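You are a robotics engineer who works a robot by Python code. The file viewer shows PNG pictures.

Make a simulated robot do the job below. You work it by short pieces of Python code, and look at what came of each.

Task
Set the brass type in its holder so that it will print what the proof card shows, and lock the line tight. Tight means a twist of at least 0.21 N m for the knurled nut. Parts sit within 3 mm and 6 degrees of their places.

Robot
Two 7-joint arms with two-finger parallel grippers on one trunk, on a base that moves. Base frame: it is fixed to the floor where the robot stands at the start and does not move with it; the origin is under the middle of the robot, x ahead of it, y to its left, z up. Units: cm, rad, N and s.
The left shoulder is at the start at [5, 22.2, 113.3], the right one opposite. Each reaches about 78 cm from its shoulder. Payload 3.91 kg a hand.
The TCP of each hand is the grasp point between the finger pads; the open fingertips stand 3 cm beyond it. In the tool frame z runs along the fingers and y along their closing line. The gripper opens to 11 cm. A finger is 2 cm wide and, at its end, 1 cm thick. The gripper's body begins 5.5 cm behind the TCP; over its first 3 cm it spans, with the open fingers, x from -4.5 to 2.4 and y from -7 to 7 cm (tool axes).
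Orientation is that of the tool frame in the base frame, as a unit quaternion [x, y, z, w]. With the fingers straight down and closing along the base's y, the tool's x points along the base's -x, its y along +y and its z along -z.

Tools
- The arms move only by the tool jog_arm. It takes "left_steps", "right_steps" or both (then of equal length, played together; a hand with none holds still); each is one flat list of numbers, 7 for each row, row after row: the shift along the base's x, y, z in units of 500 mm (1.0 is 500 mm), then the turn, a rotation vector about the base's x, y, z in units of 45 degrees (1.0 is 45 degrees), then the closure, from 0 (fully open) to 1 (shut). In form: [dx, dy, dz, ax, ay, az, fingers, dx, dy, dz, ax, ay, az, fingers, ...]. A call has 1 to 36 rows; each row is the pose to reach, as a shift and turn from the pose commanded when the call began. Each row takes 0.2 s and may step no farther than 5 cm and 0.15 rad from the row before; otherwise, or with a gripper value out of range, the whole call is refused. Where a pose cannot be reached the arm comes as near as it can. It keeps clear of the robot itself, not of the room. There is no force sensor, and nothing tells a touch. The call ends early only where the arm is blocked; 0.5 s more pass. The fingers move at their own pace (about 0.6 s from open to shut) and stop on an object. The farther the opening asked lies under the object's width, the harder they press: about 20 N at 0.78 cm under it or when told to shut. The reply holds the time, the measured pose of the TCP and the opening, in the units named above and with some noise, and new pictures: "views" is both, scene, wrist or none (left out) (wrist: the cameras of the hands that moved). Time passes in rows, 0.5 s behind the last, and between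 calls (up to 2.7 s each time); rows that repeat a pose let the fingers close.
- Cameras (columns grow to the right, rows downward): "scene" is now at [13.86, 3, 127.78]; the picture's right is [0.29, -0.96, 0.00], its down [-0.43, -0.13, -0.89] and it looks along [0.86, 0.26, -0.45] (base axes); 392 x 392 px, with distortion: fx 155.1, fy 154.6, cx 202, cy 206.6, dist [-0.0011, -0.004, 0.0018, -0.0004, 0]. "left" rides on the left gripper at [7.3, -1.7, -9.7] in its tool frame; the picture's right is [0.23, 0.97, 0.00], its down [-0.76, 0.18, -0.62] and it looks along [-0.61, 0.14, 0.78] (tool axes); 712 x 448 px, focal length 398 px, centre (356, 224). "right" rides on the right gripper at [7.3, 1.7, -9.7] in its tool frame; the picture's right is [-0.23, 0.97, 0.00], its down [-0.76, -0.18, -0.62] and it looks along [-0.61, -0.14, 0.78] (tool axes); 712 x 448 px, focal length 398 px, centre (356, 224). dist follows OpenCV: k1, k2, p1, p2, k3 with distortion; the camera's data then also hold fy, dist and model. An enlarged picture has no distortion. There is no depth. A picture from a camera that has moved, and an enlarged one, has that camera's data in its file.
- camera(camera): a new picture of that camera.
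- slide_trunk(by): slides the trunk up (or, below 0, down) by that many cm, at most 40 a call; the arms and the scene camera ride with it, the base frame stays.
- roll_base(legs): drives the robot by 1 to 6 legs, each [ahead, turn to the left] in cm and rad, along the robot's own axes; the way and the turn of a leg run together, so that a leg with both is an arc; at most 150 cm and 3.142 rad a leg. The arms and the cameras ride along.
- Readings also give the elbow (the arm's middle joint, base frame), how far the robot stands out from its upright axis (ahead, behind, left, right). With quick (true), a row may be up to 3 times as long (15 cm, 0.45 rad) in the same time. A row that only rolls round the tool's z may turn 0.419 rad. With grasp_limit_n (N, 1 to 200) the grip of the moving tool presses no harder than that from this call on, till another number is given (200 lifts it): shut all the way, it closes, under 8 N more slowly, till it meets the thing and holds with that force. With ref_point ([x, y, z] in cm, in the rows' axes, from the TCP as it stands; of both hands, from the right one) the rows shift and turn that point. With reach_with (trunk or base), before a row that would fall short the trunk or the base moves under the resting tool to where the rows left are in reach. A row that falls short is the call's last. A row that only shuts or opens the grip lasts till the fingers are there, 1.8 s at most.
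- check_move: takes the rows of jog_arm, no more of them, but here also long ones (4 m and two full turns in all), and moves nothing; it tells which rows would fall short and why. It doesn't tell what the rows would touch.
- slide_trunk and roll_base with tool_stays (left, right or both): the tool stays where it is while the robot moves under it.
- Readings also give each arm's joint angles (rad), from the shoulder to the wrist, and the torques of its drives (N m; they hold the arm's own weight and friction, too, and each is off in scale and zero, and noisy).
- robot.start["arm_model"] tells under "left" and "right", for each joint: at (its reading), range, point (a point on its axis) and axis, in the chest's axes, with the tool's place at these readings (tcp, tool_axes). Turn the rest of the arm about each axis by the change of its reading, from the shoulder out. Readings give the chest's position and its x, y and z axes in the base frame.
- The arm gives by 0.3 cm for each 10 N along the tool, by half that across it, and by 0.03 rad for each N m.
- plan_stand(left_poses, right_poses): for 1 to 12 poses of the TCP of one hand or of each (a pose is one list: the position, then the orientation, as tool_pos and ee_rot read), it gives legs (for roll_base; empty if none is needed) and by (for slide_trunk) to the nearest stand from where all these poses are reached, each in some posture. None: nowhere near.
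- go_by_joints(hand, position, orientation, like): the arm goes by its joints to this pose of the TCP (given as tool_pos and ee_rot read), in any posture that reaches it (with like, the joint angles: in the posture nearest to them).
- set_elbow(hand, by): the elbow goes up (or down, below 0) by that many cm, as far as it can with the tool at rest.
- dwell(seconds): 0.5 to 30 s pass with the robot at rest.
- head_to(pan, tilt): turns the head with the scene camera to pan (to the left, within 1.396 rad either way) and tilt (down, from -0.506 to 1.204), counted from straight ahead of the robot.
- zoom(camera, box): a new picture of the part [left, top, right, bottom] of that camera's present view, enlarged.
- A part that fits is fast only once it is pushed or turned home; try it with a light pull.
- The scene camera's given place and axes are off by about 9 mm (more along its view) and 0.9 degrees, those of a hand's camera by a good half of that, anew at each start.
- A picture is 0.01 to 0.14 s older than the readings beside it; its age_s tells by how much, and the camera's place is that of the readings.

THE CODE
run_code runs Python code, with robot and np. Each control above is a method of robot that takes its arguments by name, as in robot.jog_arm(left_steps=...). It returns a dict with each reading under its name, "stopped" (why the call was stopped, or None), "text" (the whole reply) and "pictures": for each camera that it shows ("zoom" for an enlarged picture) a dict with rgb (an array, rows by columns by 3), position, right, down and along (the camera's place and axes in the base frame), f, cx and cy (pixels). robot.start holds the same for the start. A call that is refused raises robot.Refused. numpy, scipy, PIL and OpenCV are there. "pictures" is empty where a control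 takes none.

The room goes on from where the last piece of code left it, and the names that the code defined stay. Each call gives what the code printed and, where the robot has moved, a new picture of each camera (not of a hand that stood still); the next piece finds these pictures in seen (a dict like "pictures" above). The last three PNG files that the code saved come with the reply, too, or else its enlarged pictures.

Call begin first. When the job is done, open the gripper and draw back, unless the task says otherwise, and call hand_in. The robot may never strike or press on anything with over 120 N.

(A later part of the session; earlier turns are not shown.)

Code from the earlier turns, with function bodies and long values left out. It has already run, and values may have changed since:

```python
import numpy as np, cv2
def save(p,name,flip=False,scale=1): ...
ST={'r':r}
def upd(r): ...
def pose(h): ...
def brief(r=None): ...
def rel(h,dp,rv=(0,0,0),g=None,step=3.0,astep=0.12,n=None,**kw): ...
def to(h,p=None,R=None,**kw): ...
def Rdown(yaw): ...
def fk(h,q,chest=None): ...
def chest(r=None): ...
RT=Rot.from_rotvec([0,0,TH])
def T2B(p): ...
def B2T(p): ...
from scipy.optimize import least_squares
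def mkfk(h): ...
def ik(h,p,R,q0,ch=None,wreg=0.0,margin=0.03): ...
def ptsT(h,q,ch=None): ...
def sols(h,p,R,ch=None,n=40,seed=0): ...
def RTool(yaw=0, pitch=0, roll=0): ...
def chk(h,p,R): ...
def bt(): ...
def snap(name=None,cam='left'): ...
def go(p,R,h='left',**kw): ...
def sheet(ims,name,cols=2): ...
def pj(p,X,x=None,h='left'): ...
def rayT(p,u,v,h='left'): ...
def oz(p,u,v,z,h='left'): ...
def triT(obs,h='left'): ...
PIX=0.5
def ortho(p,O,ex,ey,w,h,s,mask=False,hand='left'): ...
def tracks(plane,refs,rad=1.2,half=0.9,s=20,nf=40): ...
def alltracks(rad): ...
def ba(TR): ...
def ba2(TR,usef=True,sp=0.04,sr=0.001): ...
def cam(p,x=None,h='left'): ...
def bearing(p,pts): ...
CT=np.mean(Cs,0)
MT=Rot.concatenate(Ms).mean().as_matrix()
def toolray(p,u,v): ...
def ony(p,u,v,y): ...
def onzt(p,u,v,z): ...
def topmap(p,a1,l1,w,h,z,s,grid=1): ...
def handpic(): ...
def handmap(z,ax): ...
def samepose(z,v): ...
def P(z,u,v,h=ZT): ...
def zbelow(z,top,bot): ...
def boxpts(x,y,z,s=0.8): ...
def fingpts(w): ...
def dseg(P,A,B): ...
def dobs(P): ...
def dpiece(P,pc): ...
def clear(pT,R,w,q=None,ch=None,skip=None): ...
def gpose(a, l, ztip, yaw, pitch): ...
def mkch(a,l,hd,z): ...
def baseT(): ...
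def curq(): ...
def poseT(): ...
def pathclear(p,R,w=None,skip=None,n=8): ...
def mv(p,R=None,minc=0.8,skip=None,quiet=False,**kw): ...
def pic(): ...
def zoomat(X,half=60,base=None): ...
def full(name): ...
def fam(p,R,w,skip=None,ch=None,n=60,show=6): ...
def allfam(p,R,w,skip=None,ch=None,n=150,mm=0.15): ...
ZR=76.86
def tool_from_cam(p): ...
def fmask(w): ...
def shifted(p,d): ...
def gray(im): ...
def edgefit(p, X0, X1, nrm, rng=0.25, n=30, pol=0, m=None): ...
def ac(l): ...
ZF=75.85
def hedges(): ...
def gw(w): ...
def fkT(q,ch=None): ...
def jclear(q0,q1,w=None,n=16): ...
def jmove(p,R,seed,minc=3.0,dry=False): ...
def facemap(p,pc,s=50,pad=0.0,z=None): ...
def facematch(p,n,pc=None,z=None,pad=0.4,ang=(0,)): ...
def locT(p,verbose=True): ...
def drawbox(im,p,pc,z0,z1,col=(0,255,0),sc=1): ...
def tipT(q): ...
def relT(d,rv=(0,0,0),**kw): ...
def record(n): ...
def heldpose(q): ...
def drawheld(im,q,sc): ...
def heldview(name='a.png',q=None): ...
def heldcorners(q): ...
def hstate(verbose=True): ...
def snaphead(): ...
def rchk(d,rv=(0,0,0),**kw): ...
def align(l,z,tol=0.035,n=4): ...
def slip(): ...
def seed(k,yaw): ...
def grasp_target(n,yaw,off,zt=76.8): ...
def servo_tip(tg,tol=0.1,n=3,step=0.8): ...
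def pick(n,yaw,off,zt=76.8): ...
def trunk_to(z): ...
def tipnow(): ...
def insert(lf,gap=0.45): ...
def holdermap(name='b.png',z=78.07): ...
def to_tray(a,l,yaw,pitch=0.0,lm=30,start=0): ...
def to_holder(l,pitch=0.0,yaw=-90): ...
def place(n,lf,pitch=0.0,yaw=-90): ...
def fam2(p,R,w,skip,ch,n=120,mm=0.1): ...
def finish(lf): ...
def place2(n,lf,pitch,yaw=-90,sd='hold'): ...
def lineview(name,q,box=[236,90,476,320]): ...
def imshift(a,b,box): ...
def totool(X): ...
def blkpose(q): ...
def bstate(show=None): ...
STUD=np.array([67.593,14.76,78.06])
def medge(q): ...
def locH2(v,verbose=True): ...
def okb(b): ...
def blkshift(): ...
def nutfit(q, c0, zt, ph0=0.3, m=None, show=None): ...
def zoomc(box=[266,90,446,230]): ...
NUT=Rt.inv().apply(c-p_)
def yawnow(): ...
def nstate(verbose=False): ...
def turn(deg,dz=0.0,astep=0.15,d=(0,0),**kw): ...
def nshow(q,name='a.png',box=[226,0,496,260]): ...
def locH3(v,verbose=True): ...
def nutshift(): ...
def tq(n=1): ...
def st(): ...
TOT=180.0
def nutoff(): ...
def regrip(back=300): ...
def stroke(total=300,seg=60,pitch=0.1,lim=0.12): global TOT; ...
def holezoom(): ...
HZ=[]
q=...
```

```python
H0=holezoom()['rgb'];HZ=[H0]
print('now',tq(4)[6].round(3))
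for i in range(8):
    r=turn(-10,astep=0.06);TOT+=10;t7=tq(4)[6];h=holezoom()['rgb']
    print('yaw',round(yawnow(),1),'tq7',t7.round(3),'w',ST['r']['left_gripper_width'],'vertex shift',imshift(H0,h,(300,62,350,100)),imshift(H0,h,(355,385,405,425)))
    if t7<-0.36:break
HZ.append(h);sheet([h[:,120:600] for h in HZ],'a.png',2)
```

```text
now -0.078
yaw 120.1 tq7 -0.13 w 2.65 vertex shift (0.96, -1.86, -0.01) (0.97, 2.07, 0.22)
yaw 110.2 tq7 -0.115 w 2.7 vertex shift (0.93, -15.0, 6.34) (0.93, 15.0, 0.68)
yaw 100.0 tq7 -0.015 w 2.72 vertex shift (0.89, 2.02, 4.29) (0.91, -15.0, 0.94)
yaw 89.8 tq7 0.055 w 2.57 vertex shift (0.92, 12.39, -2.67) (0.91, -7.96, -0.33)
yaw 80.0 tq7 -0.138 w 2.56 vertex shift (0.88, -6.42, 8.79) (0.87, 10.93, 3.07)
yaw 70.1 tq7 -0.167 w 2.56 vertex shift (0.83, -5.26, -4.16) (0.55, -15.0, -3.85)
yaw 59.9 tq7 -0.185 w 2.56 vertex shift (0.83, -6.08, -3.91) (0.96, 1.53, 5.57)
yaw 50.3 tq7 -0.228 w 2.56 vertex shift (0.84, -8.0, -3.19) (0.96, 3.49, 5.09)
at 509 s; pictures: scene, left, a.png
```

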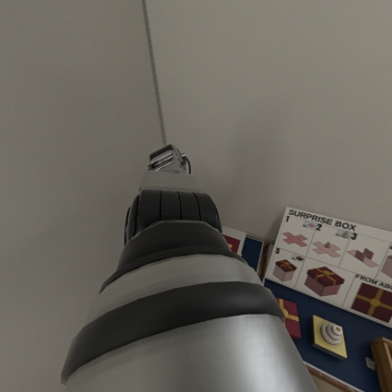

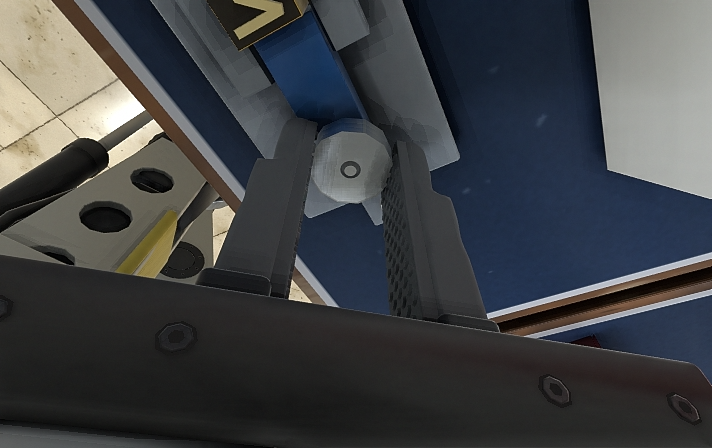

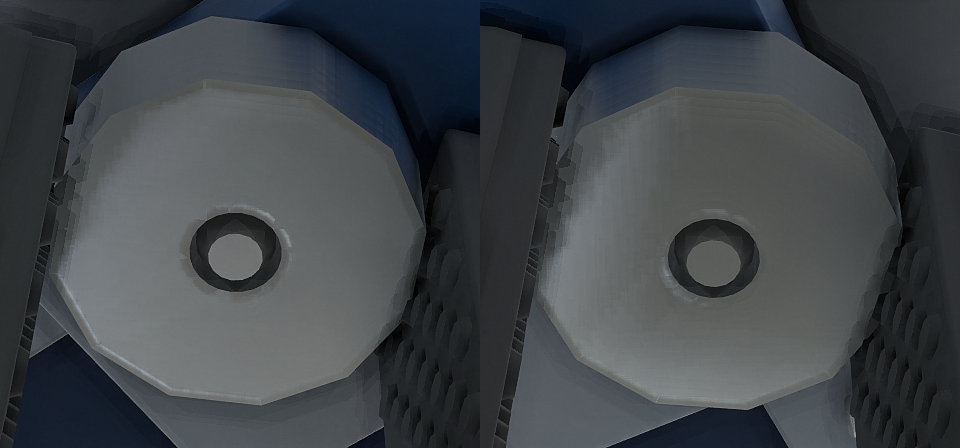

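```python
def nutphase(z=None,show=None):
    z=z or holezoom();g=cv2.GaussianBlur(gray(z['rgb']),(0,0),1.0)
    def P2(X): q=(X-CT)@MT;return np.stack([z['cx']+z['f']*q[...,0]/q[...,2],z['cy']+z['f']*q[...,1]/q[...,2]],-1)-PIX
    def samp(X): uv=P2(X).astype(np.float32);return cv2.remap(g,uv[...,0].reshape(1,-1),uv[...,1].reshape(1,-1),cv2.INTER_LINEAR).reshape(X.shape[:-1])
    ts=np.linspace(-0.33,0.33,9)
    def score(x):
        ph,cx,cy=x;an=np.radians(ph+30*np.arange(12));N=np.c_[np.cos(an),np.sin(an),0*an];T=np.c_[-N[:,1],N[:,0],0*an];s=0
        for sel,zz in((N[:,0]<-0.3,NUT[2]),(N[:,0]>0.5,NUT[2]+1.0),(N[:,0]>0.5,NUT[2])):
            X=np.array([cx,cy,zz])+N[sel,None]*1.365+ts[None,:,None]*T[sel,None]
            wgt=np.clip((abs(N[sel,0])-(0.3 if zz==NUT[2] and N[sel,0][0]<0 else 0.5))*5,0,1)
            s+=(wgt[:,None]*np.sqrt(abs(samp(X+N[sel,None]*0.015)-samp(X-N[sel,None]*0.015))+1)).sum()/wgt.sum()
        return -s
    best=min(((score((ph,cx,cy)),ph,cx,cy) for ph in np.arange(-15,15,1.5) for cx in np.arange(-0.12,0.1,0.02) for cy in np.arange(-0.04,0.09,0.03)))
    from scipy.optimize import minimize
    s=minimize(lambda x:score(x*[10,.1,.1]),np.array(best[1:])/[10,.1,.1],method='Nelder-Mead',options=dict(xatol=0.01,fatol=0.01,initial_simplex=np.array(best[1:])/[10,.1,.1]+np.vstack([np.zeros(3),np.eye(3)*0.1])));x=s.x*[10,.1,.1]
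    if show:
        im=z['rgb'].copy();an=np.radians(x[0]+15+30*np.arange(12))
        for zz in(NUT[2],NUT[2]+1):cv2.polylines(im,[(P2(np.c_[x[1]+1.413*np.cos(an),x[2]+1.413*np.sin(an),zz+0*an])*8).astype(np.int32)],True,(0,255,0),1,cv2.LINE_AA,3)
        save(im,show,scale=1.5)
    return x.round(2)
def nutabs():
    x=nutphase();y=yawnow();return x,round((y-x[0])%30,1)
print(nutphase(show='a.png'),nutabs())
for i in range(6):
    r=turn(-7,astep=0.06);TOT+=7;t0=r['left_joint torques'][6];t7=tq(2)[6];x,ab=nutabs()
    print('yaw',round(yawnow(),1),'tq7',t0,t7.round(3),'w',ST['r']['left_gripper_width'],'in hand',x,'nut angle mod 30',ab)
    if t7<-0.36 or t7>-0.15:break
```

```text
[-8.54 -0.05  0.04] (array([-8.6 , -0.05,  0.04]), np.float64(28.9))
yaw 43.5 tq7 -0.38 -0.33 w 2.56 in hand [-9.28 -0.05  0.04] nut angle mod 30 22.8
yaw 36.6 tq7 -0.39 -0.33 w 2.56 in hand [-9.44 -0.05  0.04] nut angle mod 30 16.1
yaw 29.3 tq7 -0.28 -0.205 w 2.56 in hand [-11.8   -0.1    0.04] nut angle mod 30 11.1
yaw 22.4 tq7 -0.26 -0.225 w 2.66 in hand [11.28 -0.13  0.04] nut angle mod 30 11.1
yaw 15.2 tq7 -0.22 -0.18 w 2.7 in hand [ 4.54 -0.14  0.04] nut angle mod 30 10.6
yaw 8.5 tq7 -0.15 -0.12 w 2.68 in hand [-2.05 -0.09  0.03] nut angle mod 30 10.5
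at 517 s; pictures: scene, left, a.png
```

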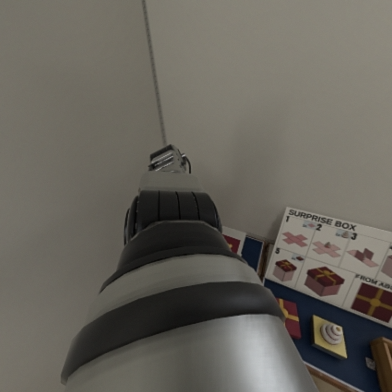

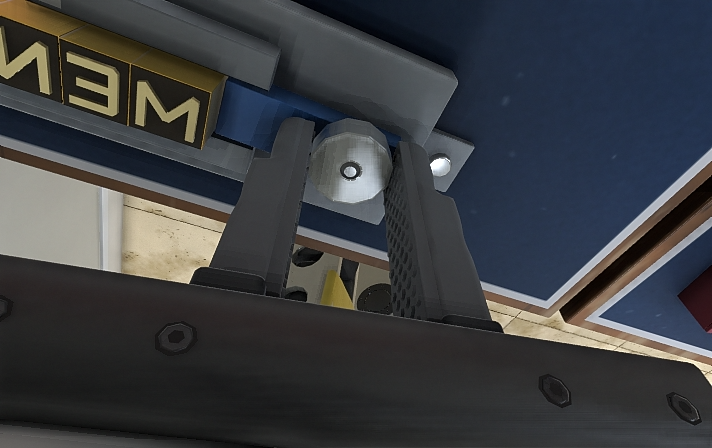

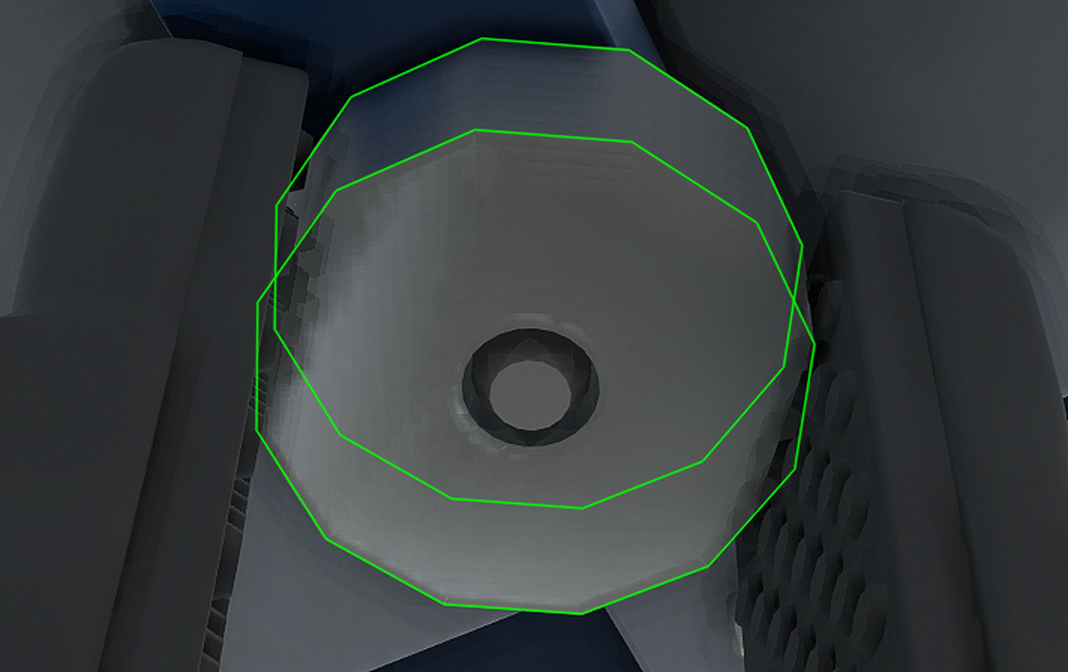

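```python
rel('left',[0,0,0],g=gw(4.2));print('idle tq7',tq(4)[6].round(3),nutabs())
rchk([0,0,3.5],step=1.0)
rel('left',[0,0,0],g=0)
turn(-98.5)
mv(*gpose(67.6,15.5,80.2,-90,0.35),step=1.5)
FV1=pic();z=zoomat([67.6,15.5,77.2],55,FV1);save(z,'a.png',scale=1.5)
mv(*gpose(67.6,20,83.5,-90,-0.2),step=1.5)
FV2=pic();q=holdermap();save(topmap(q,72,36,26,9,78.07,50),'b.png')
```

```text
idle tq7 0.02 (array([-2.24, -0.09,  0.03]), np.float64(10.0))
at [67.512 14.313 83.12 ] err [-0.09 -0.09 -0.09] q [-0.12  1.31 -0.82  2.26  0.81 -1.45 -2.84] elb [ 75.  32. 115.] chestz 124.15 {'back': 21.7, 'left': 16.13, 'card': 4.25, 'strut': 11.85, 'card2': 8.11, 'pcs': 9.0}
at [67.779 20.525 86.64 ] err [ 0.18 -0.11  0.  ] q [-0.02  1.91 -1.48  2.35 -0.3  -0.34 -1.92] elb [ 75.  32. 132.] chestz 124.15 {'back': 21.41, 'left': 15.9, 'card': 5.78, 'strut': 11.89, 'card2': 18.03, 'pcs': 9.0}
loc [-0.051 -0.022 -0.046] n 29 res 0.009
{'heart': (-0.14, np.float64(32.96), np.float64(0.34)), 'H': (0.58, np.float64(31.04), np.float64(-0.0)), 'A': (0.98, np.float64(29.24), np.float64(-0.0)), 'K': (0.98, np.float64(27.41), np.float64(0.04)), 'I': (0.98, np.float64(25.91), np.float64(-0.04)), 'N': (0.98, np.float64(24.39), np.float64(-0.06)), 'E': (0.99, np.float64(22.59), np.float64(-0.0)), 'M': (0.99, np.float64(20.53), np.float64(0.02))}
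at 526 s; pictures: scene, left, a.png, b.png
```

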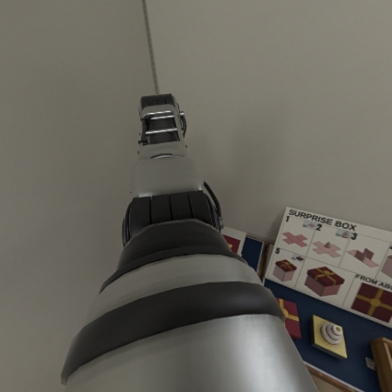

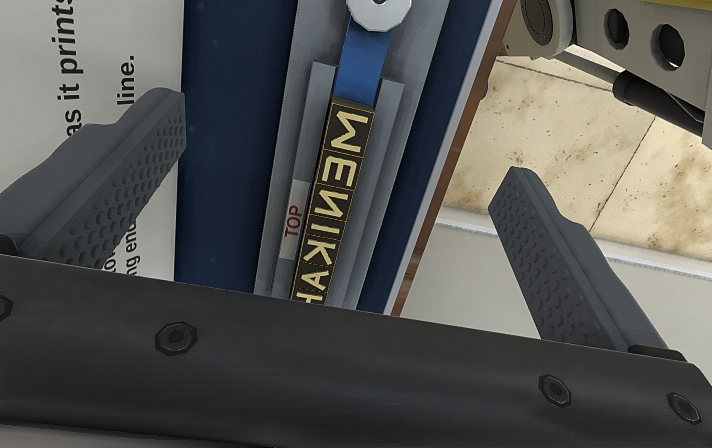

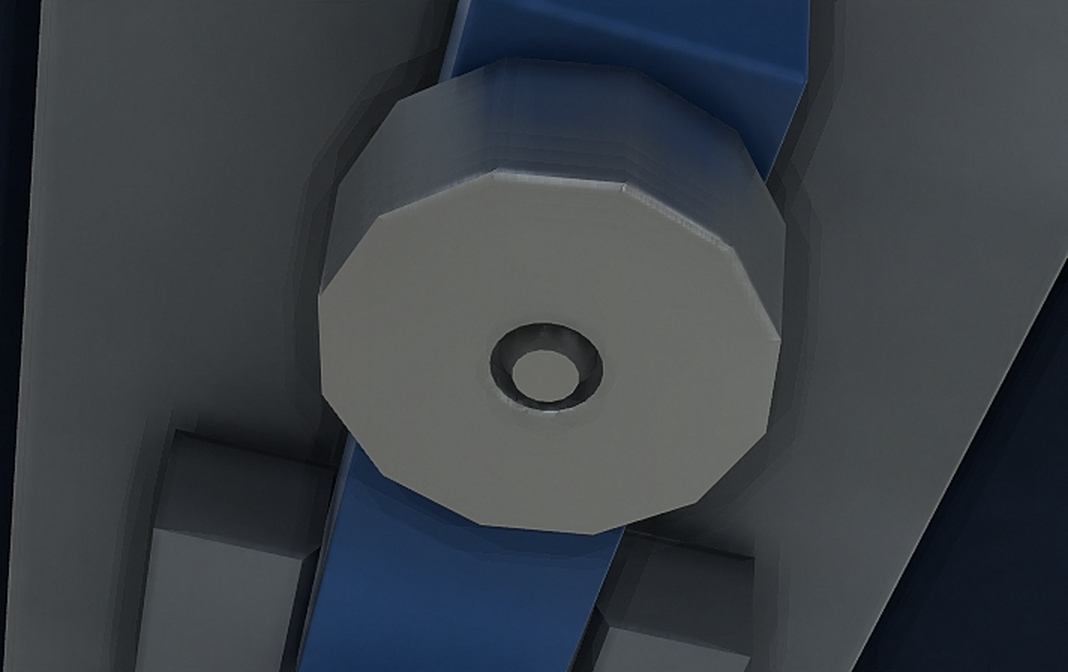

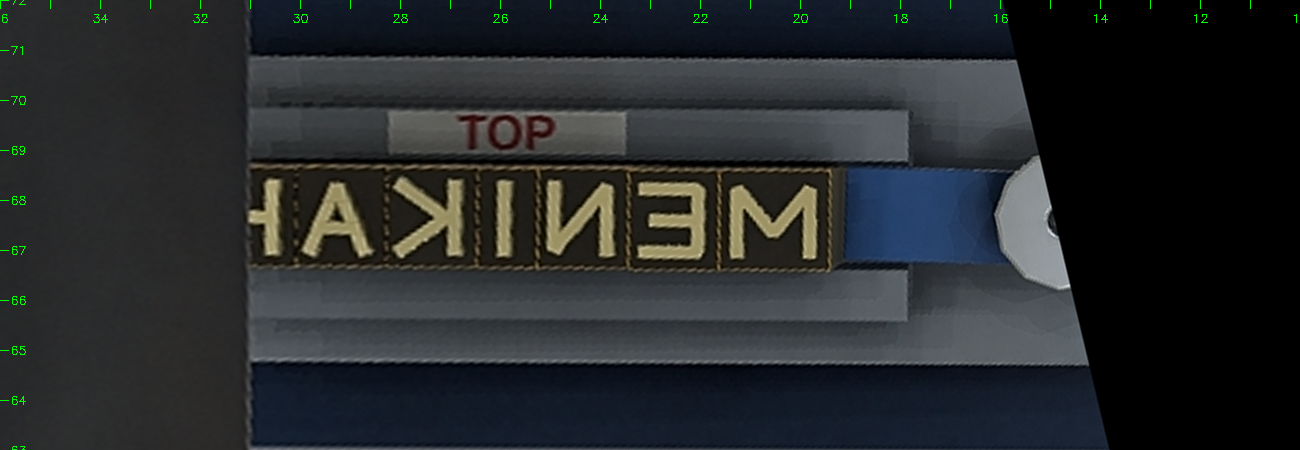

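```python
z1=samepose(z,FV1)
pts=[((155,529),[ac(18)+2.23,18.01,ZR]),((175,430),[ac(18)+2.23,18.01,ZF]),((335,468),[ac(18)+1.03,18.01,ZF]),((300,558),[ac(18)+1.15,18.01,ZR]),((610,628),[ac(18)-1.15,18.01,ZR]),((748,656),[ac(18)-2.23,18.01,ZR]),((752,558),[ac(18)-2.23,18.01,ZF])]
s=least_squares(lambda d:np.concatenate([pj(shifted(z1,d),X)-np.array(u)/1.5 for u,X in pts]),np.zeros(3));print(s.x,abs(s.fun).max());zq=shifted(z1,s.x)
def zat(u,v,al): o,d=rayT(zq,u/1.5,v/1.5);t=((np.array(al)-o[:2])@d[:2])/(d[:2]@d[:2]);return o+t*d
top=zat(547,367,STUD[:2]);print('nut top',top,'stud top',zat(546,376,STUD[:2]))
for a,b_ in(((497,169),(507,57)),((626,184),(640,71)),((379,217),(398,101))):
    Vx=oz(zq,a[0]/1.5,a[1]/1.5,top[2]);print('r',np.linalg.norm(Vx[:2]-top[:2]).round(2),'nut bottom',zat(*b_,Vx[:2]))
print('block corner',oz(zq,807/1.5,82/1.5,76.85))
mv(*gpose(67.6,13,84,-90,0.4),step=2)
mv(*gpose(67.6,12,82.5,-85,0.75),step=1.5)
FV3=pic();z3=zoomat([67.6,14.5,77.0],40,FV3);save(z3,'a.png',scale=1.5);print(cam(FV3)[0])
```

```text
[ 0.002 -0.285 -0.037] 2.359938041990006
nut top [67.584 14.759 77.907] stud top [67.584 14.759 77.983]
r 1.42 nut bottom [68.192 13.465 76.945]
r 1.4 nut bottom [67.436 13.356 76.93 ]
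r 1.4 nut bottom [68.744 13.964 76.893]
block corner [66.485 13.221 76.85 ]
at [67.396 11.79  86.92 ] err [-0.2   0.04 -0.03] q [-0.17  1.2  -0.58  2.33  0.87 -1.74 -2.89] elb [ 74.  32. 112.] chestz 124.16 {'back': 22.96, 'left': 16.31, 'card': 6.24, 'strut': 12.17, 'card2': 9.67, 'pcs': 9.0}
at [68.01   9.896 84.8  ] err [ 0.22  0.07 -0.04] q [ 0.34  0.98 -1.06  2.    1.03 -2.02 -2.74] elb [ 75.  24. 107.] chestz 124.15 {'back': 21.28, 'left': 24.21, 'card': 4.95, 'strut': 11.75, 'card2': 4.45, 'pcs': 9.0}
[70.23  -1.169 86.751]
at 529 s; pictures: scene, left, a.png
```

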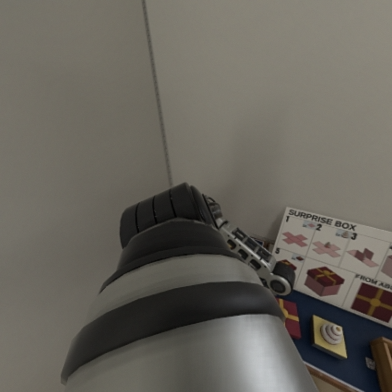

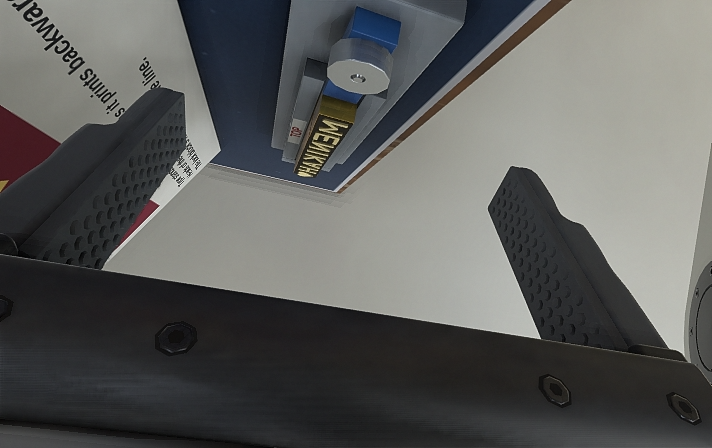

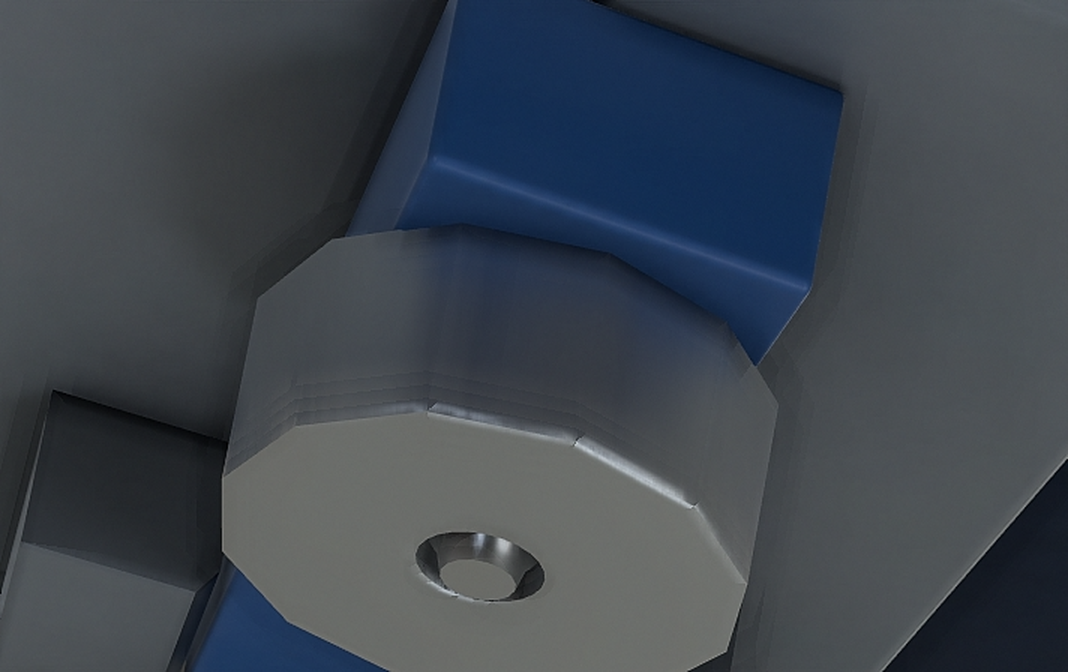

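```python
mv(*gpose(68,14,84,-90,0.35),step=2)
mv(*gpose(69,21,84.5,-90,-0.1),step=2)
jmove(*gpose(74,27,92,-90,0),seed('mid',-90),minc=3.0)
jmove(*gpose(77,25,97,0,-0.3),[0.1,2.4,-1.35,2.3,-0.7,0.1,0.2],minc=3.0,dry=True)
jmove(*gpose(82,30,100,-20,0),seed('up',-20),minc=3.0)
mv(*gpose(80,24,100,0,-0.15),step=2)
O1=pic();z=zoomat([67.6,23,77.5],85,O1);save(z,'a.png',scale=1.5)
mv(*gpose(92,30,102,0,-0.5),step=2)
O2=pic();q=locT(O2);save(O2,'b.png')
print('card TL pred',pj(q,[86.53,42.82,92.52]),'TR',pj(q,[86.36,8.86,92.69]))
```

```text
at [67.894 12.936 87.03 ] err [-0.11  0.03  0.02] q [ 0.25  1.42 -1.11  2.36  0.94 -1.45 -2.77] elb [ 77.  31. 118.] chestz 124.15 {'back': 19.79, 'left': 17.32, 'card': 5.87, 'strut': 11.34, 'card2': 9.68, 'pcs': 9.0}
at [69.237 21.353 87.69 ] err [0.24 0.03 0.01] q [ 0.18  1.95 -1.56  2.37  0.31 -0.37 -2.52] elb [ 74.  33. 133.] chestz 124.15 {'back': 22.9, 'left': 14.64, 'card': 5.06, 'strut': 10.65, 'card2': 17.11, 'pcs': 9.0}
jat [73.929 26.935 95.32 ] q [-0.16  2.33 -1.36  2.33 -0.09 -0.01 -2.01] want [-0.15  2.33 -1.36  2.33 -0.29 -0.01 -1.81] t 533.4 None {'back': 22.9, 'left': 14.64, 'card': 4.07, 'strut': 9.11, 'card2': 17.13, 'pcs': 9.0, 'zmin': np.float64(87.6)}
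dry [ 0.04  2.49 -1.44  2.43 -0.31 -0.14 -0.27] 1.796 {'back': 19.07, 'left': 20.77, 'card': 4.54, 'strut': 7.57, 'card2': 19.48, 'pcs': 9.0, 'zmin': np.float64(95.1)}
REFUSED [ 0.23  2.47 -1.37  2.06 -0.7   0.57 -0.24] 0.004 {'back': 11.66, 'left': 17.41, 'card': 2.87, 'strut': 6.45, 'card2': 19.78, 'pcs': 9.0, 'zmin': np.float64(95.1)}
Traceback (most recent call last):
  File "code114", line 6, in <module>
    jmove(*gpose(82,30,100,-20,0),seed('up',-20),minc=3.0)
    ~~~~~^^^^^^^^^^^^^^^^^^^^^^^^^^^^^^^^^^^^^^^^^^^^^^^^^
  File "code38", line 14, in jmove
    if not dry: raise RuntimeError('jmove')
                ^^^^^^^^^^^^^^^^^^^^^^^^^^^
RuntimeError: jmove
at 533 s; pictures: scene, left
```

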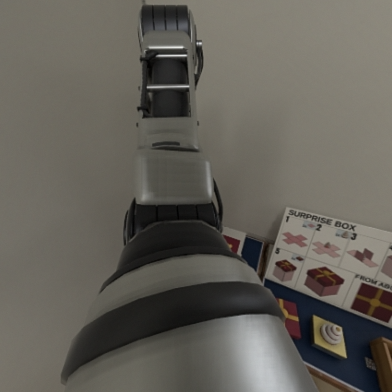

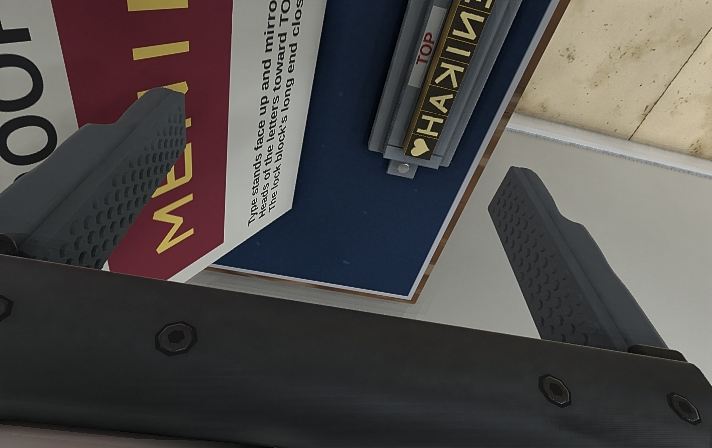

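```python
jmove(*gpose(74,27,93.5,-10,0),seed('mid',-10),minc=3.0)
jmove(*gpose(82,30,100.5,-10,0),seed('up',-10),minc=3.0)
mv(*gpose(81,24,100.5,0,-0.1),step=2)
O1=pic();z=zoomat([67.6,23,77.5],85,O1);save(z,'a.png',scale=1.5)
mv(*gpose(92,30,103,0,-0.5),step=2)
O2=pic();q=locT(O2);save(O2,'b.png')
print('card TL pred',pj(q,[86.53,42.82,92.52]),'TR',pj(q,[86.36,8.86,92.69]))
```

```text
jat [73.99  26.895 97.12 ] q [-0.12  2.4  -1.38  2.35 -0.22  0.05 -0.49] want [-0.12  2.39 -1.38  2.35 -0.29  0.04 -0.42] t 536.2 None {'back': 19.65, 'left': 21.37, 'card': 4.69, 'strut': 8.03, 'card2': 20.3, 'pcs': 9.0, 'zmin': np.float64(95.1)}
jat [ 82.045  30.002 103.94 ] q [ 0.24  2.48 -1.37  2.06 -0.68  0.59 -0.08] want [ 0.24  2.48 -1.37  2.06 -0.69  0.58 -0.07] t 537.6 None {'back': 11.83, 'left': 17.44, 'card': 6.53, 'strut': 7.65, 'card2': 20.73, 'pcs': 9.0, 'zmin': np.float64(97.0)}
at [ 80.469  23.95  103.85 ] err [-0.21 -0.05  0.17] q [ 0.12  2.56 -1.22  2.29 -0.88  0.36  0.46] elb [ 65.  27. 148.] chestz 124.2 {'back': 14.85, 'left': 20.72, 'card': 9.3, 'strut': 10.67, 'card2': 17.83, 'pcs': 9.0}
at [ 90.619  30.094 105.54 ] err [ 0.15  0.09 -0.27] q [ 0.17  2.49 -1.38  2.08 -0.96  0.03  0.38] elb [ 66.  29. 146.] chestz 124.2 {'back': 9.22, 'left': 18.36, 'card': 10.45, 'strut': 12.43, 'card2': 22.16, 'pcs': 9.0}
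locT [0.107 0.061 0.016] [('L', 0.98, array([ 0., -0.]))]
card TL pred [ 99.611 203.209] TR [619.122 296.569]
at 541 s; pictures: scene, left, a.png, b.png
```

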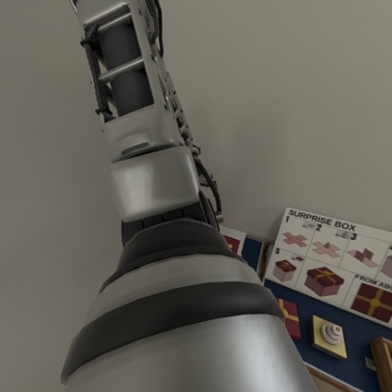

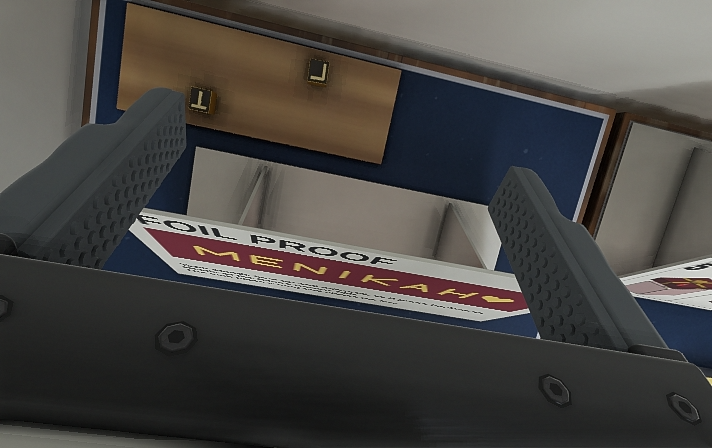

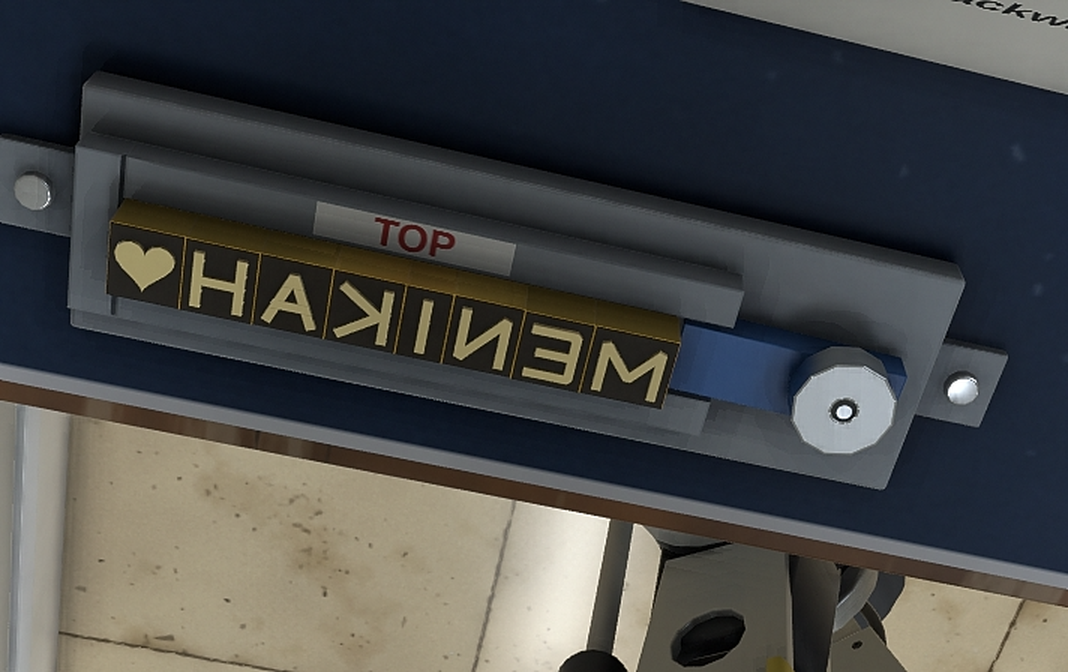

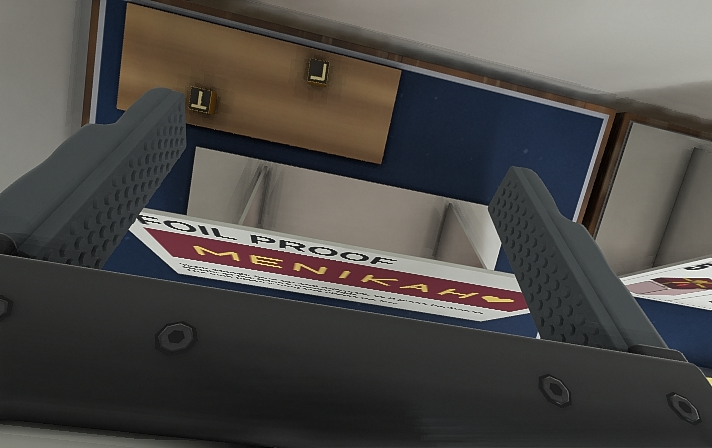

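```python
print('T',facematch(q,'T')[:2])
mv(*gpose(88,18,114,0,-0.2),step=2.5)
upd(robot.dwell(seconds=1.0));brief()
```

```text
T (0.9777562618255615, array([ 0.02, -0.04, -0.  ]))
at [ 87.394  17.991 117.2  ] err [ 0.03 -0.01  0.06] q [ 0.52  2.48 -0.78  2.07 -1.04  1.07  0.75] elb [ 61.  35. 145.] chestz 124.15 {'back': 8.95, 'left': 13.59, 'card': 21.03, 'strut': 23.1, 'card2': 13.53, 'pcs': 9.0}
left [78.59, 42.22, 117.21] [0.984, 0.144, 0.101, -0.011] w 10.99 elb [48.75, 50.74, 144.56] q [0.525, 2.478, -0.782, 2.068, -1.037, 1.065, 0.752]
right [47.21, -23.69, 122.66] [0.3, 0.954, 0.001, 0.0] w 10.97 elb [22.75, -36.2, 132.69] q [2.009, 0.904, -1.484, 1.979, -1.136, 1.848, -1.993]
t 544.2 base [29.18, 12.96, -0.61] out [40.4, 29.3, 59.3, 50.6] chest [29.27, 13.47, 124.15] stopped None
at 544 s; pictures: scene, left
```

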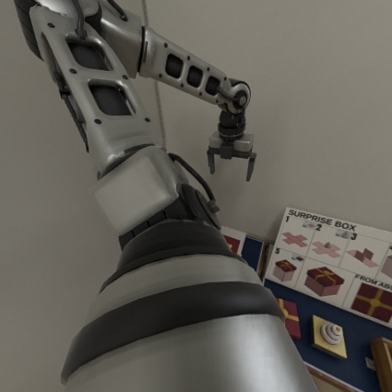

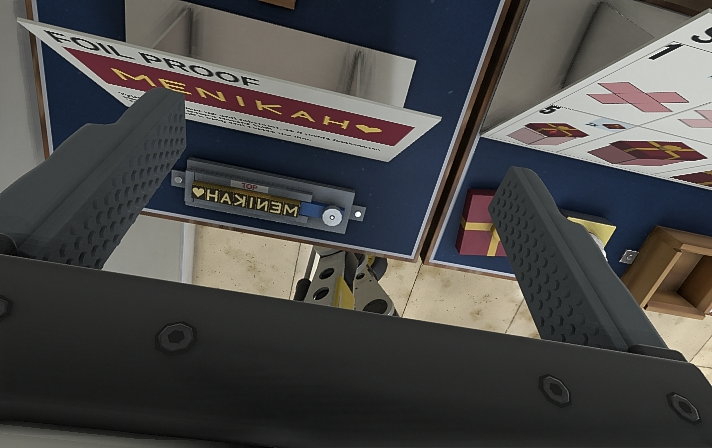

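Request:
hand_in()

```text
Handed in.
```

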